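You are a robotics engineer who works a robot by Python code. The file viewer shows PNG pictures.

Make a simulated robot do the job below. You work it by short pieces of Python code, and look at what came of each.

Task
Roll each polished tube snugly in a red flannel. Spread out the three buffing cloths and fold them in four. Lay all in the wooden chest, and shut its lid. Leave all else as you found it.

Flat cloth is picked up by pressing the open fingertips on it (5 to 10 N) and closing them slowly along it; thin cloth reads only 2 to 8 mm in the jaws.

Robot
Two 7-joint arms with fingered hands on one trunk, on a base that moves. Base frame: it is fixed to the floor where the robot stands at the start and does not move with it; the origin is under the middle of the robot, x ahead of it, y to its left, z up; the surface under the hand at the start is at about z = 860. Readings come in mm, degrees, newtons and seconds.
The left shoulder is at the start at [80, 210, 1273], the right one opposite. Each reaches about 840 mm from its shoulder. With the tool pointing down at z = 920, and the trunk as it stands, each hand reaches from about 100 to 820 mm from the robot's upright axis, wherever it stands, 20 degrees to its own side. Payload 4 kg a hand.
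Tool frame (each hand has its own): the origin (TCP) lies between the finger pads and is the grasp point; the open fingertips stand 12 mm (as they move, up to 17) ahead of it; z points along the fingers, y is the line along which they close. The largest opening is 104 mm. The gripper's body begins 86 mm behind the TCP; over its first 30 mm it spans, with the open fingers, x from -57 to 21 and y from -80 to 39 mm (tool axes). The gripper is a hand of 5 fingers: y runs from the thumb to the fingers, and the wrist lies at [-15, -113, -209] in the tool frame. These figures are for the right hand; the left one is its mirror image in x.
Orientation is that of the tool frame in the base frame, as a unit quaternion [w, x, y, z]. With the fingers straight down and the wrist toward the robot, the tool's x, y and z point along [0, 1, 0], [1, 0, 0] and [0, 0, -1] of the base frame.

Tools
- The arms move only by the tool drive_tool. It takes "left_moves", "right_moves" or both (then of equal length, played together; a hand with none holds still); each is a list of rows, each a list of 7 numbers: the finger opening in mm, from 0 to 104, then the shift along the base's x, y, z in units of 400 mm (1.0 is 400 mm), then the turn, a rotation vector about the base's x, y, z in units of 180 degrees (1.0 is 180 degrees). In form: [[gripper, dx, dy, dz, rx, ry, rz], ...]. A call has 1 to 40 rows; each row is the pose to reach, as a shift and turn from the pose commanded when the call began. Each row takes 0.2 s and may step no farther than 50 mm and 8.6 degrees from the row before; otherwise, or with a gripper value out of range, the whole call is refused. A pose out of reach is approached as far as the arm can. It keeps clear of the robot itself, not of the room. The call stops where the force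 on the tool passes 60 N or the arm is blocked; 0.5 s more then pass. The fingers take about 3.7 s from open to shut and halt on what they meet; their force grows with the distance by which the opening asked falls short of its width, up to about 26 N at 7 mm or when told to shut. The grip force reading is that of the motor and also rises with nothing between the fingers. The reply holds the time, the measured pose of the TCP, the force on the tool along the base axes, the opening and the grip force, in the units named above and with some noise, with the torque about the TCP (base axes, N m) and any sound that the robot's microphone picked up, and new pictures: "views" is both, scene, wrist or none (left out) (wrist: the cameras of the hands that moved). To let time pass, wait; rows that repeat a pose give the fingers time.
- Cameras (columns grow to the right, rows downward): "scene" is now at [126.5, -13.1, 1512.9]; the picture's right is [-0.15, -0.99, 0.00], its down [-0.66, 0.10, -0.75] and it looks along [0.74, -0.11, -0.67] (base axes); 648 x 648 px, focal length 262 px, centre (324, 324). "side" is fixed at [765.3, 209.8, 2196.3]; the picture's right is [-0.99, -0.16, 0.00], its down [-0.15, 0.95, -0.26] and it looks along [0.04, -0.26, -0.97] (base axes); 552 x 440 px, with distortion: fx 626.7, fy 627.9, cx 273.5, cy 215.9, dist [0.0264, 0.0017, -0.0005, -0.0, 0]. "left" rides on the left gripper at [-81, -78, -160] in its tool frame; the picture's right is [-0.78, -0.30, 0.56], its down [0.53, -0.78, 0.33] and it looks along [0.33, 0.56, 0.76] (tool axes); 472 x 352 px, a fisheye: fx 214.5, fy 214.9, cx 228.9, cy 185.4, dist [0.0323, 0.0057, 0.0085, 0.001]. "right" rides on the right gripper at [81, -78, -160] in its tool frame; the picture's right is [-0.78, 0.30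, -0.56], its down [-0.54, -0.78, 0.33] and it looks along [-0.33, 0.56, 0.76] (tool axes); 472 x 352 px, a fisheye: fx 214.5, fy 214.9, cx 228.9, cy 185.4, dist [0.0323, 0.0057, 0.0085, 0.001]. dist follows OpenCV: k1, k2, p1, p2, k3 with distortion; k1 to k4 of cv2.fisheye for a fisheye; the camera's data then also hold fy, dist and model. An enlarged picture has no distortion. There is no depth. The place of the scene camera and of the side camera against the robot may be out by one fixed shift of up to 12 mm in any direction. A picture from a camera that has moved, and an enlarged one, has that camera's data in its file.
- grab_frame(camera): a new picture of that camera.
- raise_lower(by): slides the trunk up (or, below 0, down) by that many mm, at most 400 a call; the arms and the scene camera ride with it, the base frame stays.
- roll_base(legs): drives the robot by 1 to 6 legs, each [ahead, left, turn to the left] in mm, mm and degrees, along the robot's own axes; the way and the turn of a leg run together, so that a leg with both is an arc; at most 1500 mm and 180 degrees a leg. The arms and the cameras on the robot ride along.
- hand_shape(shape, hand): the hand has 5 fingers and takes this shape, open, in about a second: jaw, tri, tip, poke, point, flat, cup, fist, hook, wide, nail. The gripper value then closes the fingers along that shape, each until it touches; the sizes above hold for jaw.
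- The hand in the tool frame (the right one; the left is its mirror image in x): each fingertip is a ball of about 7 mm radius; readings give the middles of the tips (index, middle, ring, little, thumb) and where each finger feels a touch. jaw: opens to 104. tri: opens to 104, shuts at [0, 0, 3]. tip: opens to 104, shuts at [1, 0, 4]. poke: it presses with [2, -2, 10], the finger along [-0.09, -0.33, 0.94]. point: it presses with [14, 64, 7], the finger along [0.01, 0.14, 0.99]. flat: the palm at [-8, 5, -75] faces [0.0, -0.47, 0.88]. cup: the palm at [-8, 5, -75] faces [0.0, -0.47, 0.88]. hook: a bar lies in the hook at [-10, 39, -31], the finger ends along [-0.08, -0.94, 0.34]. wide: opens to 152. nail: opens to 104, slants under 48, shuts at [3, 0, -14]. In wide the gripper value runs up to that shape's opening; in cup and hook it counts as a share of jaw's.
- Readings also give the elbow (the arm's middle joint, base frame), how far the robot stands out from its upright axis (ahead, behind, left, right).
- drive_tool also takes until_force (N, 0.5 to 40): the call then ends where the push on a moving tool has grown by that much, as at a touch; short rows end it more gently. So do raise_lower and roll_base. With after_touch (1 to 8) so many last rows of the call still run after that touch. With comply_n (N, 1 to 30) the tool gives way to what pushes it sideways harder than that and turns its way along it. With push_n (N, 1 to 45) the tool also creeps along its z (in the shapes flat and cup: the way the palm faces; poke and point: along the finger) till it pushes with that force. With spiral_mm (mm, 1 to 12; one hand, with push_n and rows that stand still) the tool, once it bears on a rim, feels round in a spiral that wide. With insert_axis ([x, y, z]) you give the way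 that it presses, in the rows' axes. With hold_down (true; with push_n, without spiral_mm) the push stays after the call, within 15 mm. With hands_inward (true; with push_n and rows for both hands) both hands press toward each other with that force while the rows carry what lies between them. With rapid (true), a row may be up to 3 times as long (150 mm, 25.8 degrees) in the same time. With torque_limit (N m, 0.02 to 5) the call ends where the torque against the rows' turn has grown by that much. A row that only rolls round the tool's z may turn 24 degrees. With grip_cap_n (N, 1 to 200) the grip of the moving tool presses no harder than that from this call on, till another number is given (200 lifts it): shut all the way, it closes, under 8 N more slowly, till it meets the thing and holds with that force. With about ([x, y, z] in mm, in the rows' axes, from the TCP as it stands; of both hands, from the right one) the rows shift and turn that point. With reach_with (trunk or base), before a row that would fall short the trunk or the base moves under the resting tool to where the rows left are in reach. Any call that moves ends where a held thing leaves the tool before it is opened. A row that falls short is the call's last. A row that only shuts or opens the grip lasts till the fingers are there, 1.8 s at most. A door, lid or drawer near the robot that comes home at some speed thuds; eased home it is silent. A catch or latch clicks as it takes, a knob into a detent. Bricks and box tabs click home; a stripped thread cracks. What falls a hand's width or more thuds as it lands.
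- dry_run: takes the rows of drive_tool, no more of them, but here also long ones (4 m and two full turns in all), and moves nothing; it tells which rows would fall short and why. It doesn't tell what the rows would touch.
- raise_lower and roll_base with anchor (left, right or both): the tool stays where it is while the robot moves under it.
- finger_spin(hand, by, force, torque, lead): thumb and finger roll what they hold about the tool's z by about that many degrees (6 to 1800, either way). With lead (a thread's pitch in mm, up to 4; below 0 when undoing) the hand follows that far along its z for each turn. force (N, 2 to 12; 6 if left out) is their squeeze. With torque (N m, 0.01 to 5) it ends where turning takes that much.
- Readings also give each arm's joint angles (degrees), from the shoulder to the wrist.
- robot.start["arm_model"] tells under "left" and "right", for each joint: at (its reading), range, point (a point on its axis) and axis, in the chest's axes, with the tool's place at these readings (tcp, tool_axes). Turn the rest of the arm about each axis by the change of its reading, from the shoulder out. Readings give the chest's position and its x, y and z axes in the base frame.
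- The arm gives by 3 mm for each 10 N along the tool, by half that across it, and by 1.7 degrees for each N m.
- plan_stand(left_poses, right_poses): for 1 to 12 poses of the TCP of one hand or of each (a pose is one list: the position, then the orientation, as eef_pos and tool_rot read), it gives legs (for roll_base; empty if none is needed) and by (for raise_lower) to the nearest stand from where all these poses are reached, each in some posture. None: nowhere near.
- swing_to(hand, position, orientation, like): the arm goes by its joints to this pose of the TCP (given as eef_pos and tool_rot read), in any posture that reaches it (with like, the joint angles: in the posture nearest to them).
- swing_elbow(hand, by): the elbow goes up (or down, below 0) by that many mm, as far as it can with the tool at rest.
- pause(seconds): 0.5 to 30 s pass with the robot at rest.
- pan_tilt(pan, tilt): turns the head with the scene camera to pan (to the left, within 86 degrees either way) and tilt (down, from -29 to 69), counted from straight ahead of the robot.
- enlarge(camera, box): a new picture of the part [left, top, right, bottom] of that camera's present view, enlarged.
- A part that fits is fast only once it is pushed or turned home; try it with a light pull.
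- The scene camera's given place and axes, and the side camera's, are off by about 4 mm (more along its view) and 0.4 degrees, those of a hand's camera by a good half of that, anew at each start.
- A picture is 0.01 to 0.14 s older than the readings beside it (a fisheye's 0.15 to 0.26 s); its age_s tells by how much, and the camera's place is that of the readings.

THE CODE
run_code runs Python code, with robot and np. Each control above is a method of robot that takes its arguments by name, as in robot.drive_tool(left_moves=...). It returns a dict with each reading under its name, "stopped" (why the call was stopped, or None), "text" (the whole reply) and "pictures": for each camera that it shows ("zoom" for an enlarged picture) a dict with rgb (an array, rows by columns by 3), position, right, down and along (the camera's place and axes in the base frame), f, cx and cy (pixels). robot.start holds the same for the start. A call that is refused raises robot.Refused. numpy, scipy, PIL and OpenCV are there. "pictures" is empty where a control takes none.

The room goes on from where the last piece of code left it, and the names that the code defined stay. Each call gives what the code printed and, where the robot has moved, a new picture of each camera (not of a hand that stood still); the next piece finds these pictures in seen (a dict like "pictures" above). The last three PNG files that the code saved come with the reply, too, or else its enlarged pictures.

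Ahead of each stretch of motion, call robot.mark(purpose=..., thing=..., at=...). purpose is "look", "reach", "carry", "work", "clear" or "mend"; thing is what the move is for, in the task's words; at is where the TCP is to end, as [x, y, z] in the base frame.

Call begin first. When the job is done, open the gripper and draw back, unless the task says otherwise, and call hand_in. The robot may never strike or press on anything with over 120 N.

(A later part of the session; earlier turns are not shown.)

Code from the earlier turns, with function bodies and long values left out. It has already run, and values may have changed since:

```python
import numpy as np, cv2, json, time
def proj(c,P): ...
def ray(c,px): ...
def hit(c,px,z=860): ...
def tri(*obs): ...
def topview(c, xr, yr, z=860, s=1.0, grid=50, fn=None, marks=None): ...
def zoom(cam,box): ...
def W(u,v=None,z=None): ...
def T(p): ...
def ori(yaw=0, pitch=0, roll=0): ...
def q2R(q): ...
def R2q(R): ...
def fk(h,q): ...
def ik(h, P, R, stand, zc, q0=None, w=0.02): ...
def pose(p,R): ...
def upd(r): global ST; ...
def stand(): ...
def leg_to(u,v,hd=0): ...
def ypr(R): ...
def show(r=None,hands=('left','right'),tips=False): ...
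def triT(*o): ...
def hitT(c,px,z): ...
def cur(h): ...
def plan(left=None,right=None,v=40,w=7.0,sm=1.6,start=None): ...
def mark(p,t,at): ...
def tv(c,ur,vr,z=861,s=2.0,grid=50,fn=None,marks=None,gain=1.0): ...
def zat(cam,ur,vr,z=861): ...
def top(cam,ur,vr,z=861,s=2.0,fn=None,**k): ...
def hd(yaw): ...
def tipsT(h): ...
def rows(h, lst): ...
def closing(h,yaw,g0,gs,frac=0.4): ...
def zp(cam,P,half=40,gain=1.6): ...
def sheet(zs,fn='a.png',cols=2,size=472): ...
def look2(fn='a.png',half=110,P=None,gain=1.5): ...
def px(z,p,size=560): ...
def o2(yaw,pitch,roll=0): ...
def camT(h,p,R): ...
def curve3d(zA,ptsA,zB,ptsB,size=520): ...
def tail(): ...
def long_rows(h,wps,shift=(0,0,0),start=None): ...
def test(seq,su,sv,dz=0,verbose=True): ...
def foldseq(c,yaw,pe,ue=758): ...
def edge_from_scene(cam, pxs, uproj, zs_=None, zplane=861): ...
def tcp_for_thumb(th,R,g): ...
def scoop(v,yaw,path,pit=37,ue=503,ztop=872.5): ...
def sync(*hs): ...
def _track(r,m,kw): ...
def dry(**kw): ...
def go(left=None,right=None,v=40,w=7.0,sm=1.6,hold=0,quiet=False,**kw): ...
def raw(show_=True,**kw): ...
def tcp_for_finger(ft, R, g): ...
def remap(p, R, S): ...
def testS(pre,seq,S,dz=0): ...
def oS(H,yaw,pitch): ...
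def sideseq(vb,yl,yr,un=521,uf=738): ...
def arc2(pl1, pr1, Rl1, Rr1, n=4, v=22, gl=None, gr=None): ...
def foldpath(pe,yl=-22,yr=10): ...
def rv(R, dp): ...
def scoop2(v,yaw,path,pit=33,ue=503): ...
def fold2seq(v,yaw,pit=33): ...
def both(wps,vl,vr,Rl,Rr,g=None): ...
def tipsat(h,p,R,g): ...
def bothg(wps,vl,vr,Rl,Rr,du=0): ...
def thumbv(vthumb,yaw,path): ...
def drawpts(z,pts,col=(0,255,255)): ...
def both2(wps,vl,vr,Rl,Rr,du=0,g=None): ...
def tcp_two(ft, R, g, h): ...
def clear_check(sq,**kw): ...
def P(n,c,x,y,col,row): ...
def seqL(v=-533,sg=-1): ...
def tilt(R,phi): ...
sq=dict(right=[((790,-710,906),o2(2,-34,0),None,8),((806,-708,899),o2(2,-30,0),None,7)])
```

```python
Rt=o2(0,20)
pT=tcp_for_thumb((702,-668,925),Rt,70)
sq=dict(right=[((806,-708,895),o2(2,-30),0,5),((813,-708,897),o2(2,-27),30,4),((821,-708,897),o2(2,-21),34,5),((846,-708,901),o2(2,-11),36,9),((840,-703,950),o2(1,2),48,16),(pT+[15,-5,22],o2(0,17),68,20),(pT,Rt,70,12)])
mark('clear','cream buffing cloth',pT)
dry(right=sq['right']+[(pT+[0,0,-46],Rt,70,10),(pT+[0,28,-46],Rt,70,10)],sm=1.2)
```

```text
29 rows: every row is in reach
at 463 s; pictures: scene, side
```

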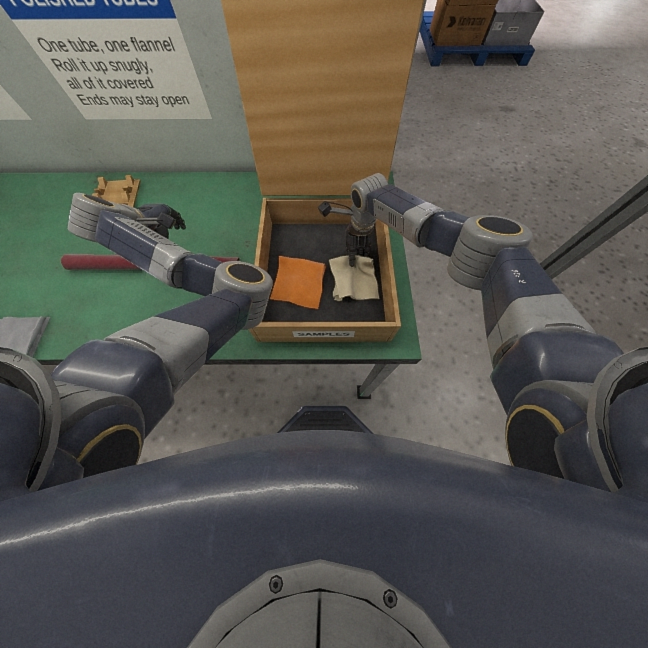

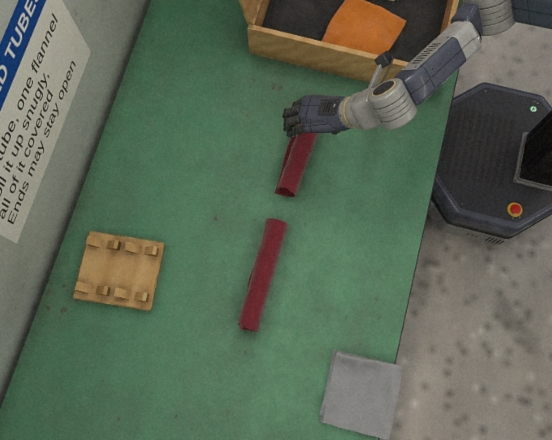

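```python
import inspect
print(sq)
print(pT, Rt)
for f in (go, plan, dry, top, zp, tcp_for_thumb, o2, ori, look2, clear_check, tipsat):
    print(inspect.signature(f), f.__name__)
print(cur('right'))
```

```text
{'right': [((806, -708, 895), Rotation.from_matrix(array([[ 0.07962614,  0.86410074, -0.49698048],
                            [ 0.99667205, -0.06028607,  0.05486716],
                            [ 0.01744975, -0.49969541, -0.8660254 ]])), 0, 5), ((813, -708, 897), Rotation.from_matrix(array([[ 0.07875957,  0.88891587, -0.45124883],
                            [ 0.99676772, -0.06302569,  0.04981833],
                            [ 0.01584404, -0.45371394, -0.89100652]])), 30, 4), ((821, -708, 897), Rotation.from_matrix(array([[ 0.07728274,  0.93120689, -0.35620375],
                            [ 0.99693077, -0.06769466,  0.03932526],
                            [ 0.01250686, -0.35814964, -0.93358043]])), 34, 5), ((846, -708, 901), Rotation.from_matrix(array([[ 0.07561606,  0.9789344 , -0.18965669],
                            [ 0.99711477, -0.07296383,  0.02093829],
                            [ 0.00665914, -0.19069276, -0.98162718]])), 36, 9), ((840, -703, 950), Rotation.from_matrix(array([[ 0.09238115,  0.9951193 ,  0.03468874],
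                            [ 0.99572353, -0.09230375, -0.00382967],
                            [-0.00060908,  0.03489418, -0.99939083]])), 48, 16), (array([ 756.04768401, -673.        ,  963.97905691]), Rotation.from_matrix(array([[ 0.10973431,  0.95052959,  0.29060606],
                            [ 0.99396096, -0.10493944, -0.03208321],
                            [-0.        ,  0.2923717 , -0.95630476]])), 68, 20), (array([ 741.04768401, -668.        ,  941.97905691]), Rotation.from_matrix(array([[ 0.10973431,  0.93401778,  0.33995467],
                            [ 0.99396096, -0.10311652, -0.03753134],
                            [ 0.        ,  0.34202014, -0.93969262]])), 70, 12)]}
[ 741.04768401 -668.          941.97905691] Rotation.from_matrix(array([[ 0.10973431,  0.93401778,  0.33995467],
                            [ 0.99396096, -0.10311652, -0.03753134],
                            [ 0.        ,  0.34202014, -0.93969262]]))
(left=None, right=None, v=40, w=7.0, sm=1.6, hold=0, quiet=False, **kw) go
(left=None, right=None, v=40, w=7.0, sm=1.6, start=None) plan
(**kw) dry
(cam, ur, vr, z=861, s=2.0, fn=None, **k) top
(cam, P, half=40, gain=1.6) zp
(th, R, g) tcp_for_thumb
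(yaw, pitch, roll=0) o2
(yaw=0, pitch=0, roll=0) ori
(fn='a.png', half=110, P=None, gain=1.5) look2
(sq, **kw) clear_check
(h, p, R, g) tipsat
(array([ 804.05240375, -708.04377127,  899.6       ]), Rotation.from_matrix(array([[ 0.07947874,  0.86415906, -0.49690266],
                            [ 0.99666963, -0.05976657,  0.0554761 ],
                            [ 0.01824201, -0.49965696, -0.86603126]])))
at 463 s; pictures: none, as the robot has not moved
```

```python
mark('clear','cream buffing cloth',(741,-668,942))
r=go(**sq,sm=1.2)
print(tipsT('right') if True else '')
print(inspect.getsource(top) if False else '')
top('scene',(560,1000),(-810,-430),z=880,s=2.0,fn='a.png')
```

```text
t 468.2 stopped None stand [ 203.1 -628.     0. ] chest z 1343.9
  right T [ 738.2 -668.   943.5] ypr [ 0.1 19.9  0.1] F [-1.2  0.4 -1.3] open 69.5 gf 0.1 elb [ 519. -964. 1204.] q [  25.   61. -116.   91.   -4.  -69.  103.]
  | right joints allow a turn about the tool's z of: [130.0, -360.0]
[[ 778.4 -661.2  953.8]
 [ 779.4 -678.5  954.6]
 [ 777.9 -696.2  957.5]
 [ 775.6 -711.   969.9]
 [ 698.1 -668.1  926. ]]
at 468 s; pictures: scene, right, side, a.png
```

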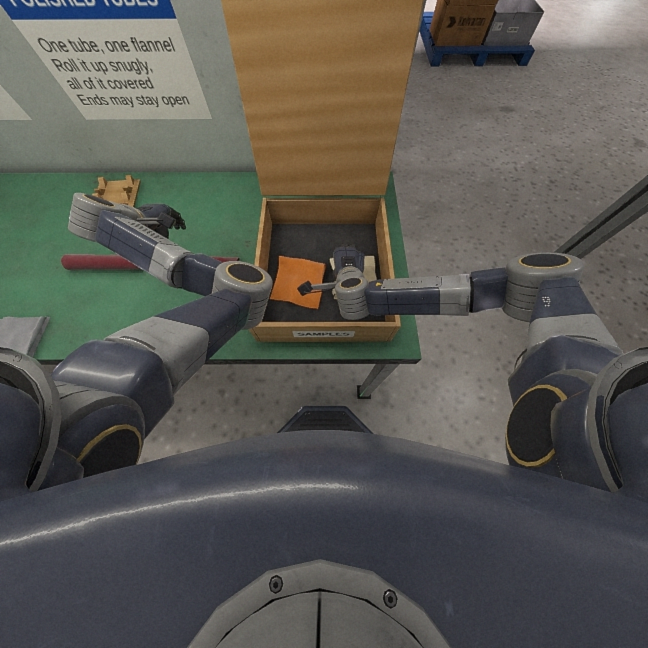

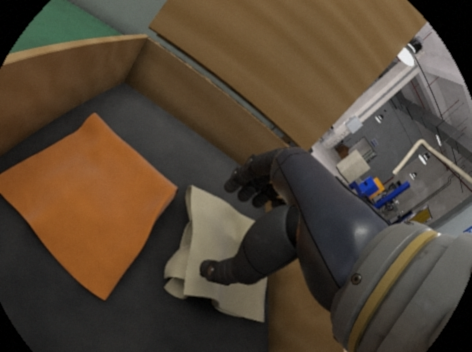

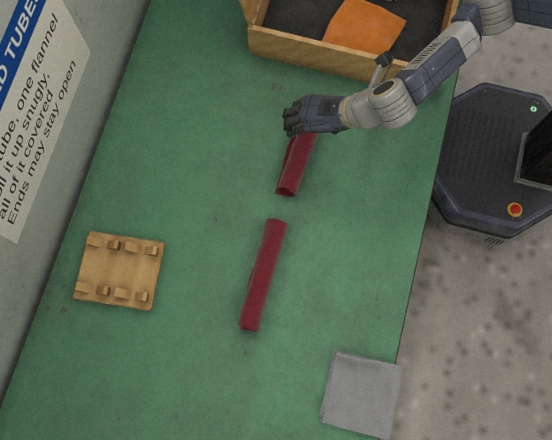

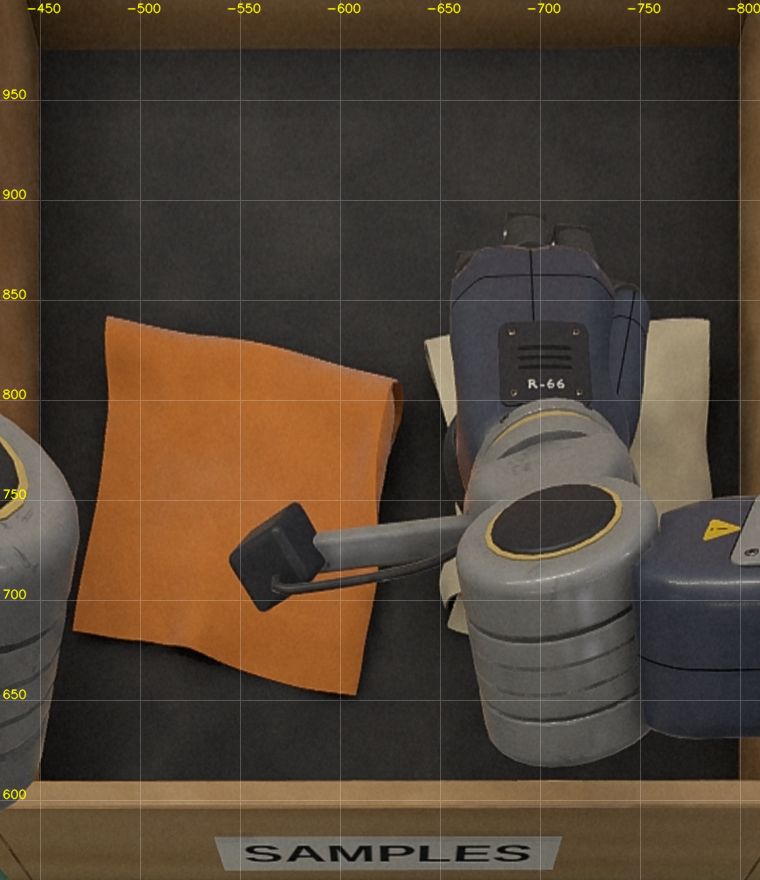

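```python
r=robot.enlarge(camera='right',box=[140,170,300,330])
from PIL import Image
Image.fromarray(np.clip(r['pictures']['zoom']['rgb']*1.3,0,255).astype('uint8')).save('b.png')
top('right',(640,860),(-800,-590),z=880,s=3.0,fn='a.png')
```

```text
at 468 s; pictures: b.png, a.png
```

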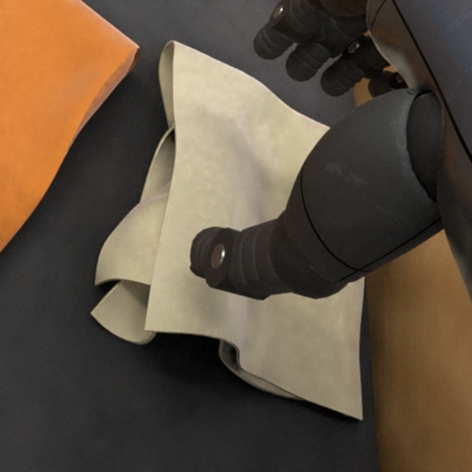

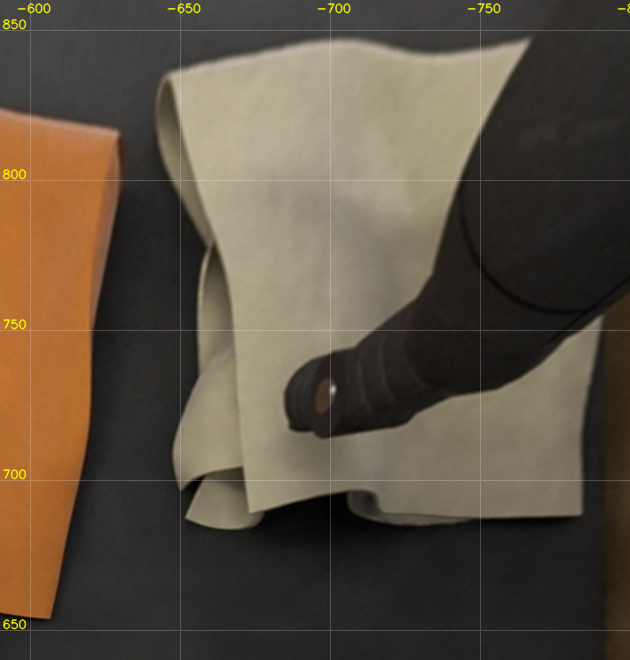

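```python
mark('work','cream buffing cloth',(742,-646,897))
def th(u,v,z): return tcp_for_thumb(np.array([u,v,z],float),Rt,70)
print(th(702,-668,925))
sq={'right':[(th(706,-680,908),Rt,70,8),(th(706,-674,893),Rt,70,5),(th(705,-664,880),Rt,70,4),(th(703,-646,879),Rt,70,4)]}
r=go(**sq,sm=1.0)
r=robot.enlarge(camera='right',box=[120,130,340,350])
Image.fromarray(np.clip(r['pictures']['zoom']['rgb']*1.3,0,255).astype('uint8')).save('b.png')
top('right',(640,860),(-800,-590),z=878,s=3.0,fn='a.png')
```

```text
[ 741.04768401 -668.          941.97905691]
t 471.9 stopped None stand [ 203.1 -628.     0. ] chest z 1343.6
  right T [ 740.6 -646.5  901. ] ypr [ 0.3 19.8 -0.2] F [-0.3 -2.7  6.7] open 68.5 gf 0.1 elb [ 517. -935. 1179.] q [  19.   55. -115.   81.   -8.  -66.  106.]
  | right joints allow a turn about the tool's z of: [120.0, -360.0]
at 472 s; pictures: scene, right, side, b.png, a.png
```

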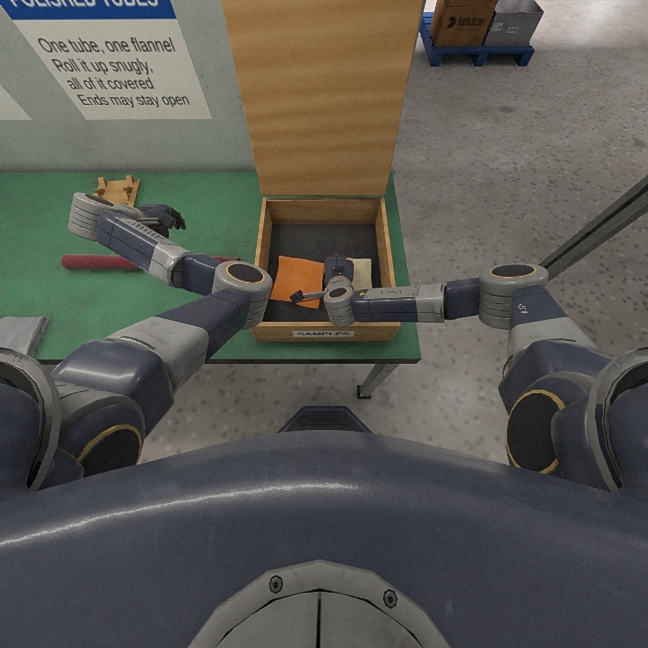

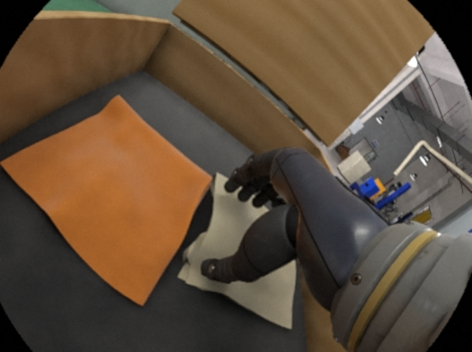

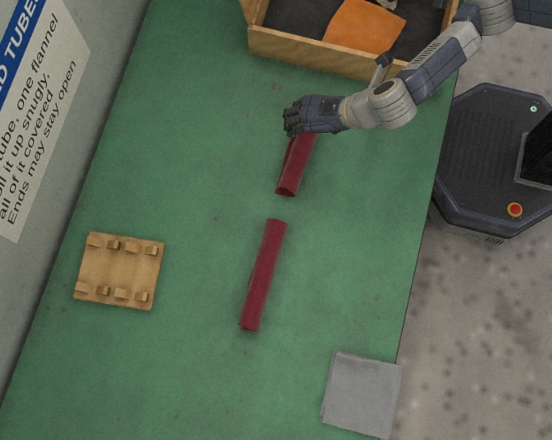

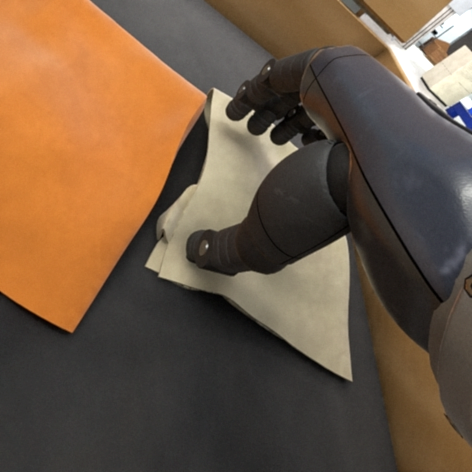

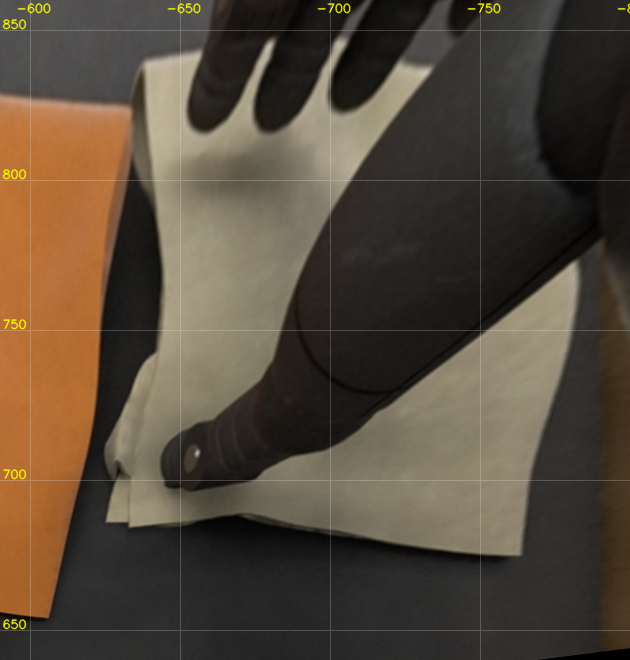

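```python
top('scene',(740,900),(-400,230),z=883,s=2.0,fn='a.png')
top('side',(740,900),(-400,230),z=883,s=2.0,fn='b.png')
top('left',(740,900),(-400,-50),z=883,s=3.0,fn='c.png')
for g in (30,40,46,56,66,76):
    print(g, np.round(tipsat('left',np.zeros(3),ori(0,20),g),1).tolist())
print(cur('left'))
print(ori(0,20).as_matrix(), o2(0,20).as_matrix())
```

```text
30 [[22.0, -6.0, 4.0], [22.0, 11.0, 4.0], [22.0, 27.0, 8.0], [17.0, 42.0, 21.0], [-21.0, 0.0, -10.0]]
40 [[27.0, -6.0, 6.0], [27.0, 11.0, 5.0], [26.0, 27.0, 10.0], [21.0, 42.0, 23.0], [-25.0, 0.0, -12.0]]
46 [[29.0, -6.0, 7.0], [30.0, 11.0, 7.0], [29.0, 27.0, 11.0], [24.0, 42.0, 25.0], [-28.0, 0.0, -13.0]]
56 [[34.0, -6.0, 9.0], [34.0, 11.0, 8.0], [34.0, 28.0, 12.0], [28.0, 43.0, 27.0], [-33.0, 0.0, -15.0]]
66 [[39.0, -6.0, 11.0], [39.0, 11.0, 10.0], [39.0, 28.0, 14.0], [32.0, 43.0, 29.0], [-38.0, 0.0, -16.0]]
76 [[43.0, -6.0, 12.0], [44.0, 11.0, 12.0], [43.0, 28.0, 16.0], [36.0, 43.0, 31.0], [-42.0, 0.0, -18.0]]
(array([ 792.62550278, -231.82176849, 1011.3       ]), Rotation.from_matrix(array([[ 0.10879845,  0.9903528 ,  0.08581511],
                            [ 0.99406372, -0.10843255, -0.00892741],
                            [ 0.00046387,  0.08627698, -0.99627108]])))
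[[ 0.10973431  0.93401778  0.33995467]
 [ 0.99396096 -0.10311652 -0.03753134]
 [ 0.          0.34202014 -0.93969262]] [[ 0.10973431  0.93401778  0.33995467]
 [ 0.99396096 -0.10311652 -0.03753134]
 [ 0.          0.34202014 -0.93969262]]
at 472 s; pictures: a.png, b.png, c.png
```

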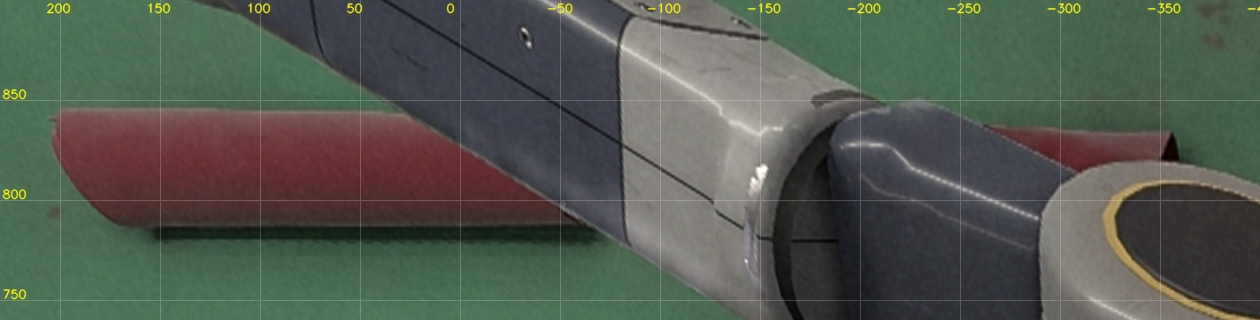

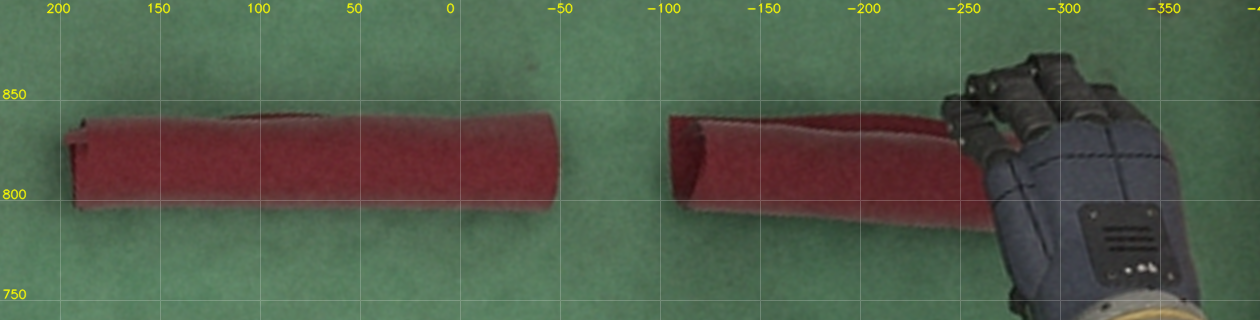

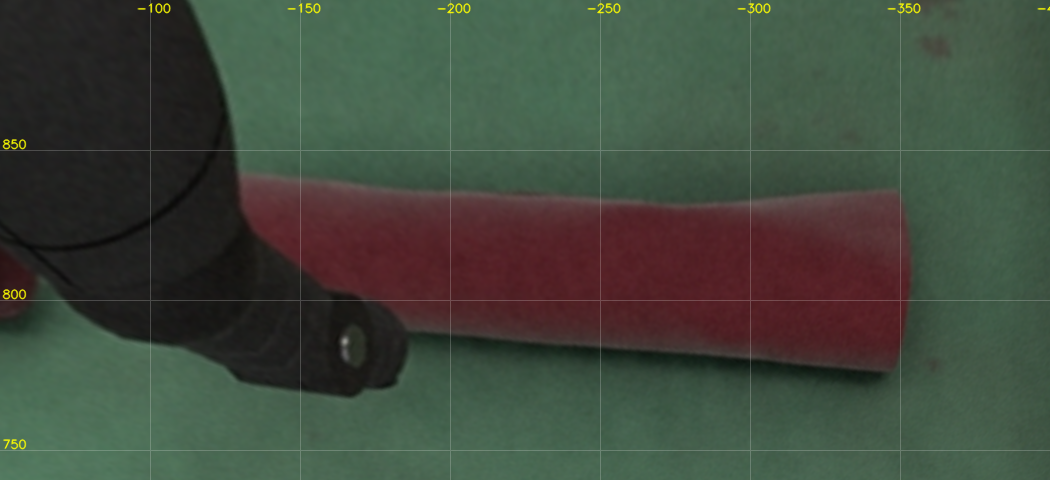

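```python
Rp=ori(-3,22)
sqA={'left':[((806,-228,940),Rp,68,22),((810,-228,905),Rp,66,12),((810,-228,885),Rp,64,7)],
     'right':[((741,-648,925),Rt,70,12),((715,-690,1020),Rt,66,30),((520,-880,1070),o2(0,20),60,45)]}
print(dry(**sqA))
seq={'left':sqA['left']+[((810,-228,960),Rp,46),((830,-330,1070),ori(0,28),46),((900,-560,1070),ori(0,32),46),((945,-605,990),ori(0,36),46),((948,-605,940),ori(0,36),46),((920,-605,897),ori(0,12),46)]}
print(dry(**seq))
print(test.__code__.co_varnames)
```

```text
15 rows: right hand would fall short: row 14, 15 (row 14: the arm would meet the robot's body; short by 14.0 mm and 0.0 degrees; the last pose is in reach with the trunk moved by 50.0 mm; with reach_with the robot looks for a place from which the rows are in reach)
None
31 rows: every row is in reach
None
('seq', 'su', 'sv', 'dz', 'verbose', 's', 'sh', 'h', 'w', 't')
at 472 s; pictures: scene, side
```

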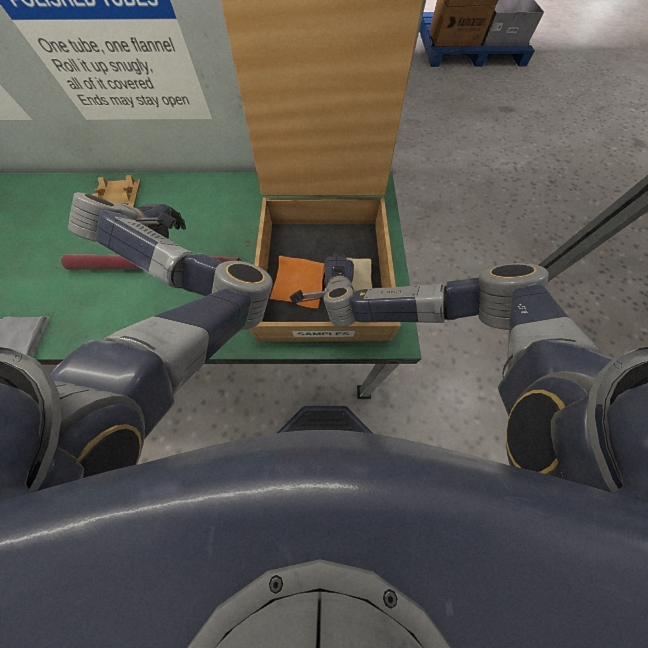

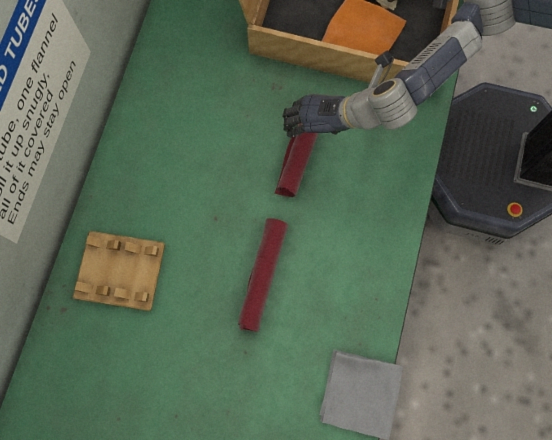

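```python
sqA['right'][-1]=((600,-880,1045),o2(0,12),60,45)
dry(**sqA)
mark('reach','polished tube rolled in red flannel',(810,-228,885))
r=go(**sqA,sm=1.2)
print(tipsT('left'))
r=robot.enlarge(camera='left',box=[150,150,350,350])
Image.fromarray(np.clip(r['pictures']['zoom']['rgb']*1.5,0,255).astype('uint8')).save('b.png')
top('scene',(560,1000),(-810,-430),z=876,s=2.0,fn='a.png')
```

```text
14 rows: every row is in reach
t 475.0 stopped None stand [ 203.1 -628.     0. ] chest z 1345.0
  left T [ 807.5 -228.4  887. ] ypr [-2.8 21.9 -0.1] F [-0.4 -1.6  0.4] open 63.8 gf 0.1 elb [ 486. -457. 1125.] q [ -6.  43.  85.  59.  19. -56. -93.]
  right T [ 597.5 -880.6 1046.7] ypr [ 0.3 12.4  0.1] F [-1.5 -1.1 -0.1] open 60.8 gf 0.0 elb [  314. -1134.  1363.] q [  82.   91. -130.  133.    2.  -48.   95.]
  | left_touch: [-, -, -, -, [-4.2, -45.1, 11.9]]
  | left joints allow a turn about the tool's z of: [80.0, -160.0]
  | right joints allow a turn about the tool's z of: [60.0, -30.0]
[[ 845.3 -236.4  897.9]
 [ 846.7 -220.   898.5]
 [ 846.  -201.9  902.2]
 [ 844.2 -187.6  915.1]
 [ 771.5 -227.2  869.5]]
at 475 s; pictures: scene, right, left, side, b.png, a.png
```

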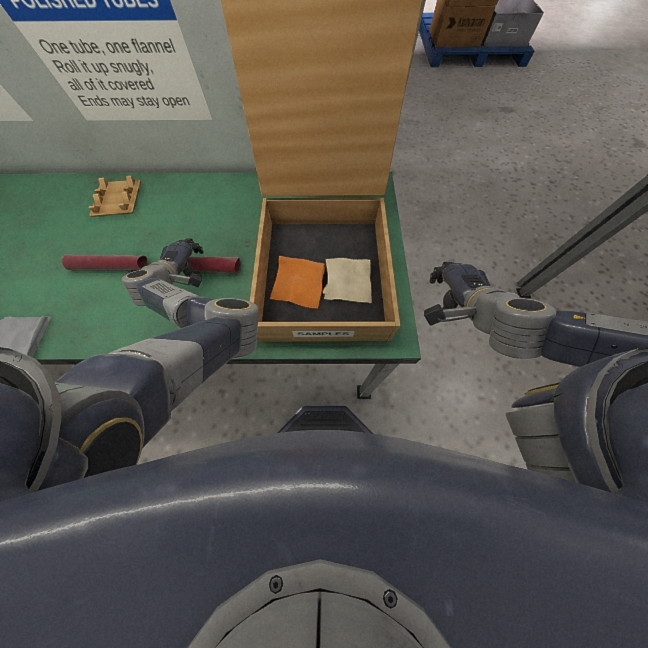

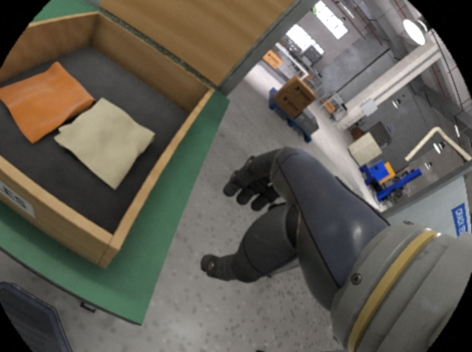

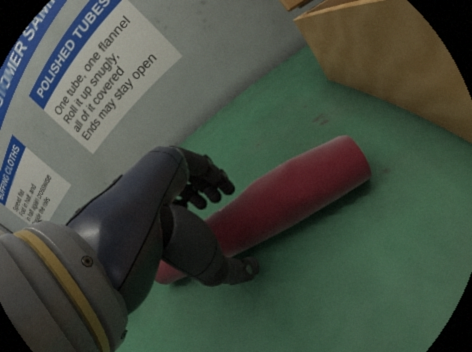

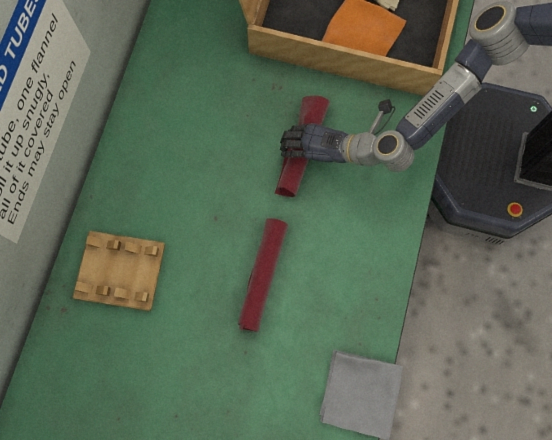

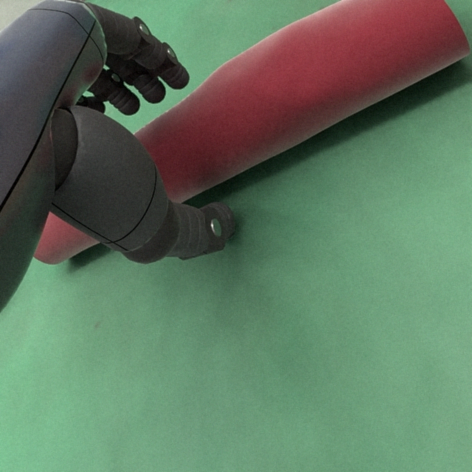

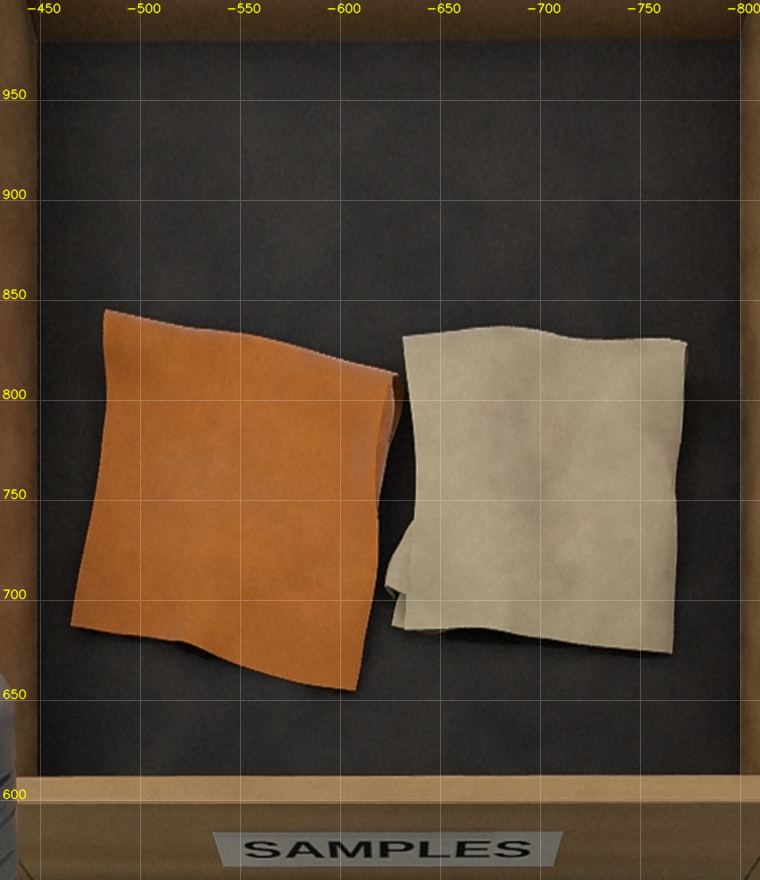

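```python
Rp=ori(-3,20)
r=go(left=[((812,-228,882.5),Rp,50,3),((812,-228,882),Rp,28,3)],hold=3,grip_cap_n=16,sm=0.5)
print(tipsT('left'))
r=robot.enlarge(camera='left',box=[150,120,390,360])
Image.fromarray(np.clip(r['pictures']['zoom']['rgb']*1.5,0,255).astype('uint8')).save('b.png')
```

```text
t 478.0 stopped None stand [ 203.1 -628.     0. ] chest z 1345.0
  left T [ 809.7 -227.9  883.6] ypr [-3.2 20.2 -0. ] F [-0.2 -1.8 -0.2] open 39.4 gf 15.7 elb [ 489. -453. 1126.] q [ -5.  44.  84.  58.  16. -56. -92.]
  | left_mean force: [-0.51, -1.11, -1.02]
  | left_touch: [-, -, -, -, [-1.4, -17.2, 4.0]]
  | right_mean force: [-0.48, -0.06, 0.37]
  | left joints allow a turn about the tool's z of: [70.0, -150.0]
[[ 838.2 -235.5  889.6]
 [ 839.6 -219.   889.6]
 [ 838.9 -202.8  893.9]
 [ 832.2 -187.   903.9]
 [ 787.1 -227.4  872.3]]
Traceback (most recent call last):
  File "code204", line 4, in <module>
    r=robot.enlarge(camera='left',box=[150,120,390,360])
Refused: 360 is not a number from 0 to 352
at 478 s; pictures: scene, left, side
```

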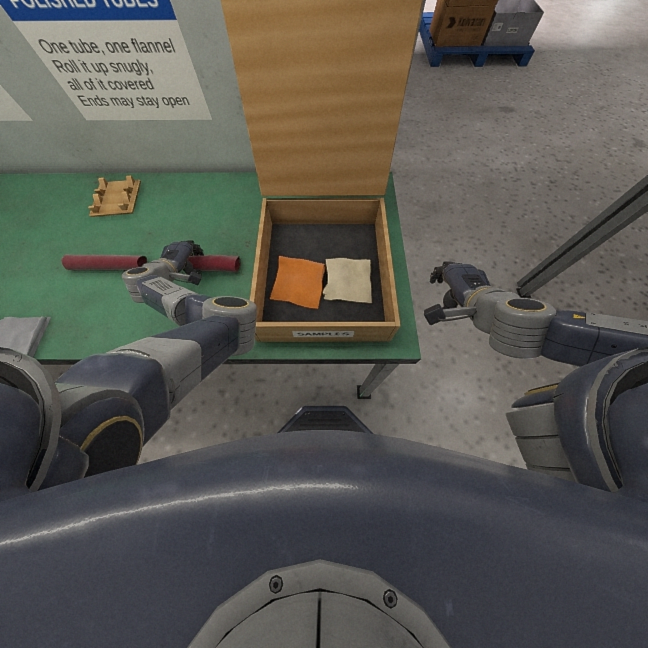

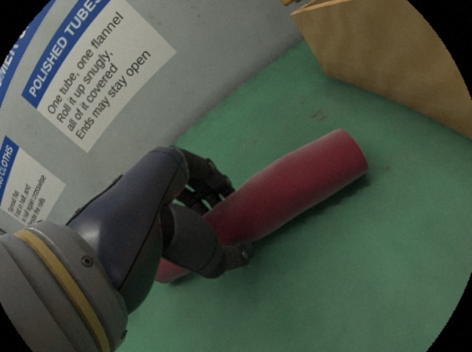

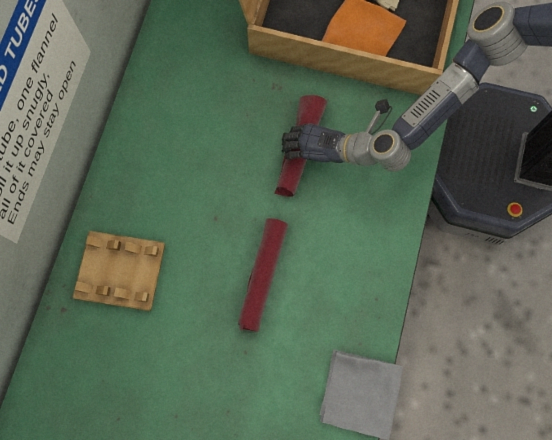

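```python
mark('carry','polished tube rolled in red flannel',(922,-605,893))
r=go(left=[((812,-228,895),Rp,28,6),((816,-228,965),ori(-2,24),28,16)],sm=0.8)
print(tipsT('left'))
r=robot.enlarge(camera='left',box=[140,100,392,352])
Image.fromarray(np.clip(r['pictures']['zoom']['rgb']*1.5,0,255).astype('uint8')).save('b.png')
a=zp('scene',np.array([816,-228,950.]),half=70,gain=1.5); b=zp('side',np.array([816,-228,950.]),half=75,gain=1.5)
sheet([a,b],'a.png',2,600)
```

```text
t 480.0 stopped None stand [ 203.1 -628.     0. ] chest z 1344.5
  left T [ 814.2 -227.9  966.7] ypr [-2.1 24.2 -0.1] F [-0.4 -2.  -4.2] open 37.4 gf 16.4 elb [ 495. -477. 1138.] q [-11.  47.  84.  72.  14. -64. -84.]
  | left_touch: [-, -, -, -, [-1.0, -17.3, 3.8]]
  | left joints allow a turn about the tool's z of: [110.0, -90.0]
[[ 842.6 -234.4  975. ]
 [ 842.9 -216.8  975.3]
 [ 840.2 -201.4  977.9]
 [ 834.5 -186.5  988.3]
 [ 793.8 -227.8  955. ]]
at 480 s; pictures: scene, left, side, b.png, a.png
```

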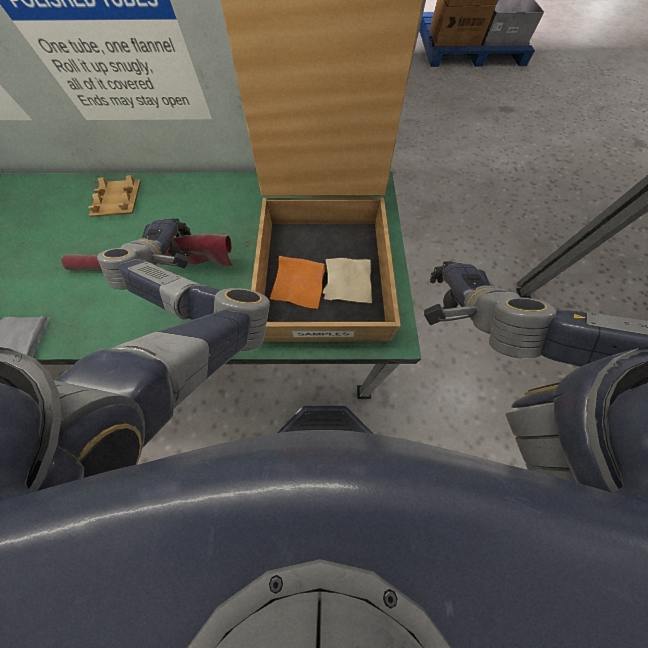

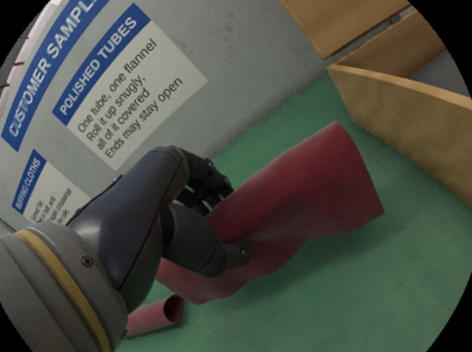

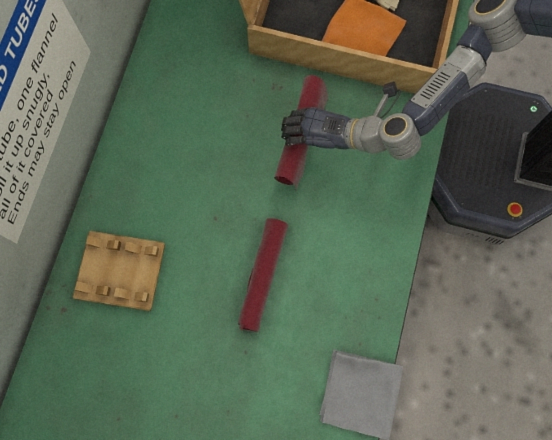

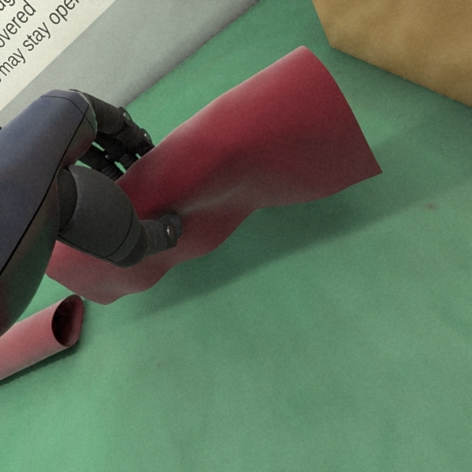

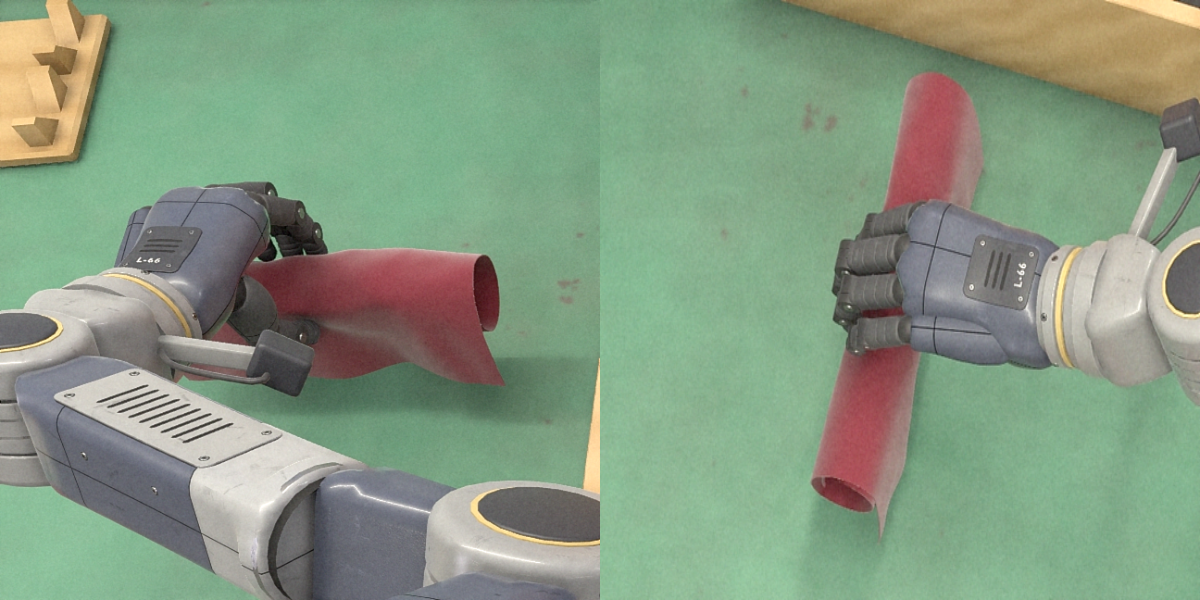

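```python
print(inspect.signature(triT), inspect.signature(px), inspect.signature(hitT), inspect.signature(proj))
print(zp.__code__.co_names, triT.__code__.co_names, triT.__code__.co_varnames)
zs=robot.enlarge(camera='scene',box=[160,215,250,305])['pictures']['zoom']
zl=robot.enlarge(camera='left',box=[240,100,400,260])['pictures']['zoom']
zd=robot.enlarge(camera='side',box=[240,65,370,195])['pictures']['zoom']
for z,n in ((zs,'a'),(zl,'b'),(zd,'c')):
    Image.fromarray(np.clip(z['rgb']*1.6,0,255).astype('uint8')).save(n+'.png'); print(z['rgb'].shape)
```

```text
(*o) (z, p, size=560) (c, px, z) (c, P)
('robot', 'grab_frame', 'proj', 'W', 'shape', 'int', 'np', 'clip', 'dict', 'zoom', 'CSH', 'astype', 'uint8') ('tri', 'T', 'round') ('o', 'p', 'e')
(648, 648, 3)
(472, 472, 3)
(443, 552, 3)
at 481 s; pictures: a.png, b.png, c.png
```

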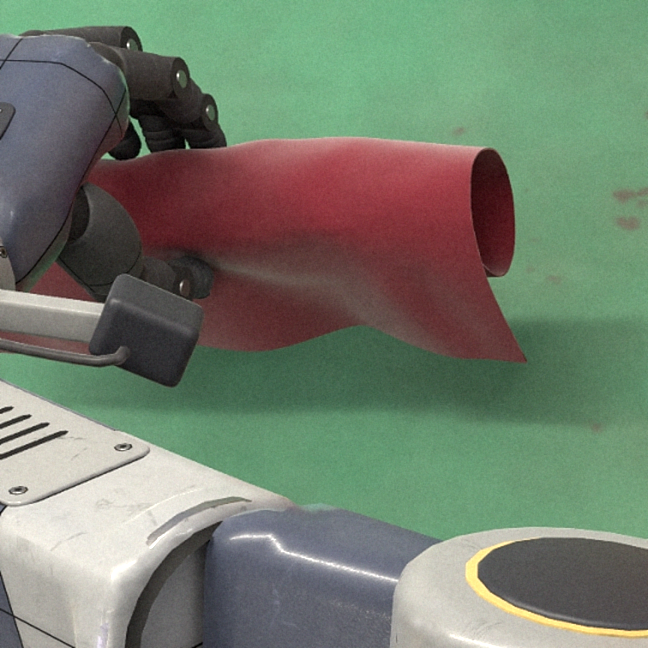

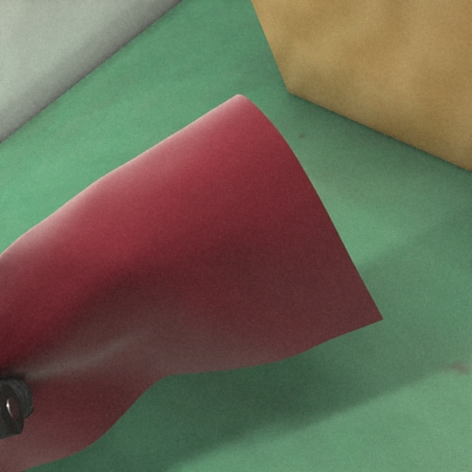

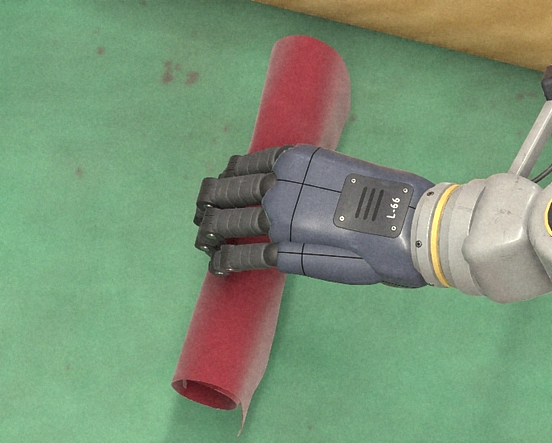

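```python
print(triT((zs,(526,362)),(zl,(382,320))))
print(triT((zs,(360,324)),(zl,(165,376))))
print(triT((zs,(250,351)),(zl,(80,450))))
print(triT((zs,(484,147)),(zl,(240,95))))
print(hitT(zd,(238,437),905), hitT(zd,(205,393),965), hitT(zd,(305,60),965))
```

```text
(array([ 790.7, -350.7,  896.4]), array([1., 1.]))
(array([ 816.8, -273.2,  889.1]), array([1.6, 1.6]))
(array([ 830.2, -206.2,  850.8]), array([0.7, 0.7]))
(array([ 830.3, -354.4,  981.5]), array([2.3, 2.3]))
[ 801.4 -105.8  905. ] [ 824.8 -108.9  965. ] [ 821.5 -339.2  965. ]
at 481 s; pictures: none, as the robot has not moved
```

```python
for z in (985,1000,1015): print(z,hitT(zd,(196,205),z),hitT(zd,(197,240),z))
print(triT((zs,(181,79)),(zd,(232,166))))
zc=robot.enlarge(camera='scene',box=[250,175,400,265])['pictures']['zoom']
Image.fromarray(np.clip(zc['rgb']*1.4,0,255).astype('uint8')).save('a.png'); print(zc['rgb'].shape)
```

```text
985 [ 860.1 -217.3  985. ] [ 853.5 -195.4  985. ]
1000 [ 858.6 -211.  1000. ] [ 852.1 -189.3 1000. ]
1015 [ 857.  -204.7 1015. ] [ 850.6 -183.3 1015. ]
(array([ 844.9, -242.6,  998.2]), array([0.8, 0.8]))
(648, 648, 3)
at 481 s; pictures: a.png
```

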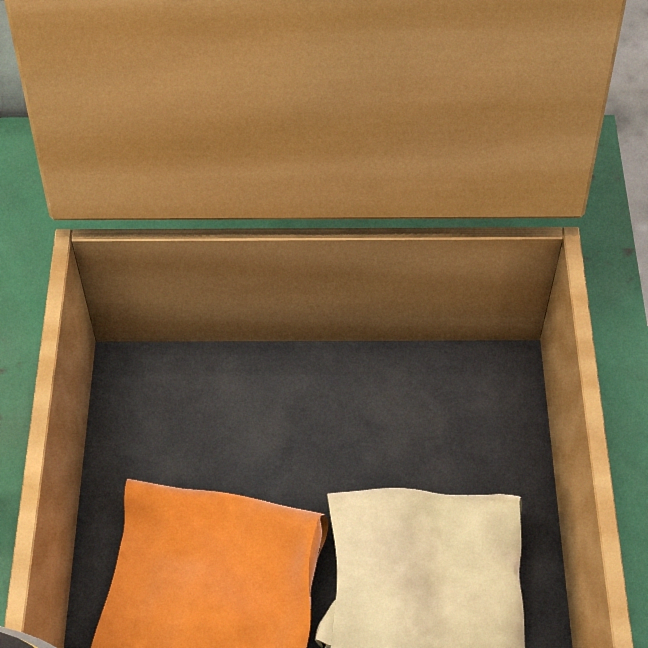

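```python
V=-612
sq={'left':[((830,-255,1045),ori(-1,28),28,28),((865,-380,1072),ori(0,33),28,36),((915,-570,1068),ori(0,38),28,36),((936,V,1020),ori(0,38),28,22),((939,V,946),ori(0,38),28,16),((926,V,928),ori(0,36),28,8),((908,V,912),ori(0,31),28,8),((893,V,901),ori(0,24),28,7)]}
dry(**sq,sm=1.2)
```

```text
30 rows: every row is in reach
at 481 s; pictures: scene, side
```

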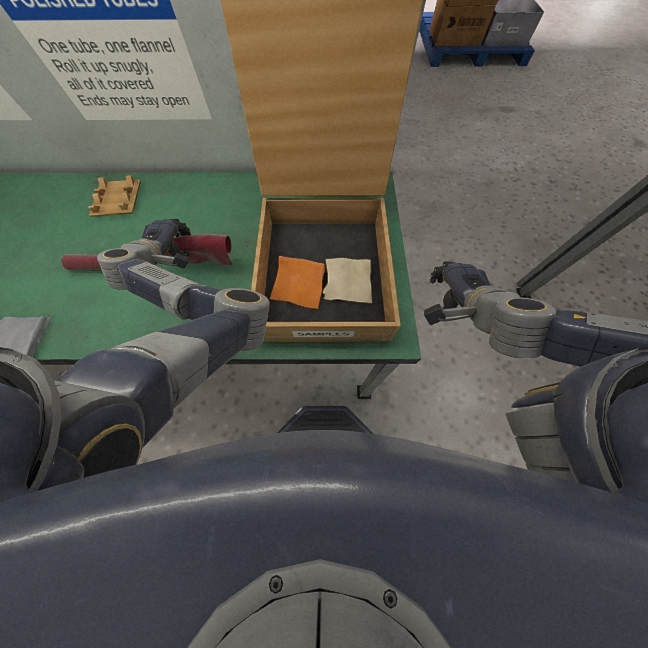

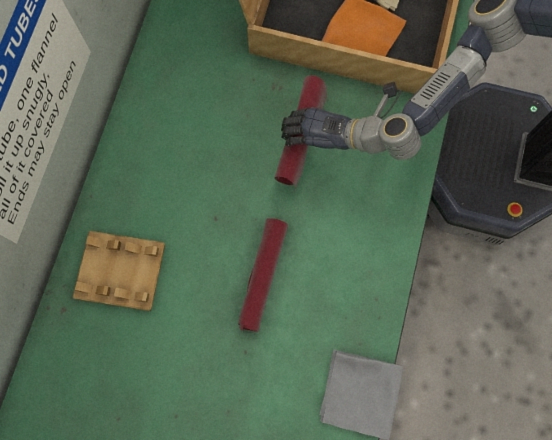

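```python
s1={'left':sq['left'][:4]+[((938,V,952),ori(0,38),28,16)]}
r=go(**s1,sm=1.2)
print(tipsT('left'))
r=robot.enlarge(camera='left',box=[140,70,422,352])
Image.fromarray(np.clip(r['pictures']['zoom']['rgb']*1.6,0,255).astype('uint8')).save('b.png')
zc=robot.enlarge(camera='scene',box=[255,170,395,310])['pictures']['zoom']
Image.fromarray(np.clip(zc['rgb']*1.5,0,255).astype('uint8')).save('a.png')
```

```text
t 482.5 stopped stopped in row 7 (left hand): the held thing left the tool; the commanded pose is now the measured one stand [ 203.1 -628.     0. ] chest z 1343.7
  left T [ 854.6 -350.5 1067.3] ypr [-0.2 31.9  0. ] F [-0.6 -2.3 -2.1] open 28.6 gf 0.0 elb [ 469. -575. 1167.] q [-36.  54.  87.  89.   9. -55. -72.]
  | left joints allow a turn about the tool's z of: [160.0, -350.0]
  | heard: thud
  | stopped in row 7 (left hand): the held thing left the tool; the commanded pose is now the measured one
[[ 873.8 -356.3 1074.7]
 [ 875.2 -339.5 1074.7]
 [ 872.8 -322.3 1078.9]
 [ 867.6 -309.2 1089.8]
 [ 837.7 -350.5 1055.1]]
at 483 s; pictures: scene, left, side, b.png, a.png
```

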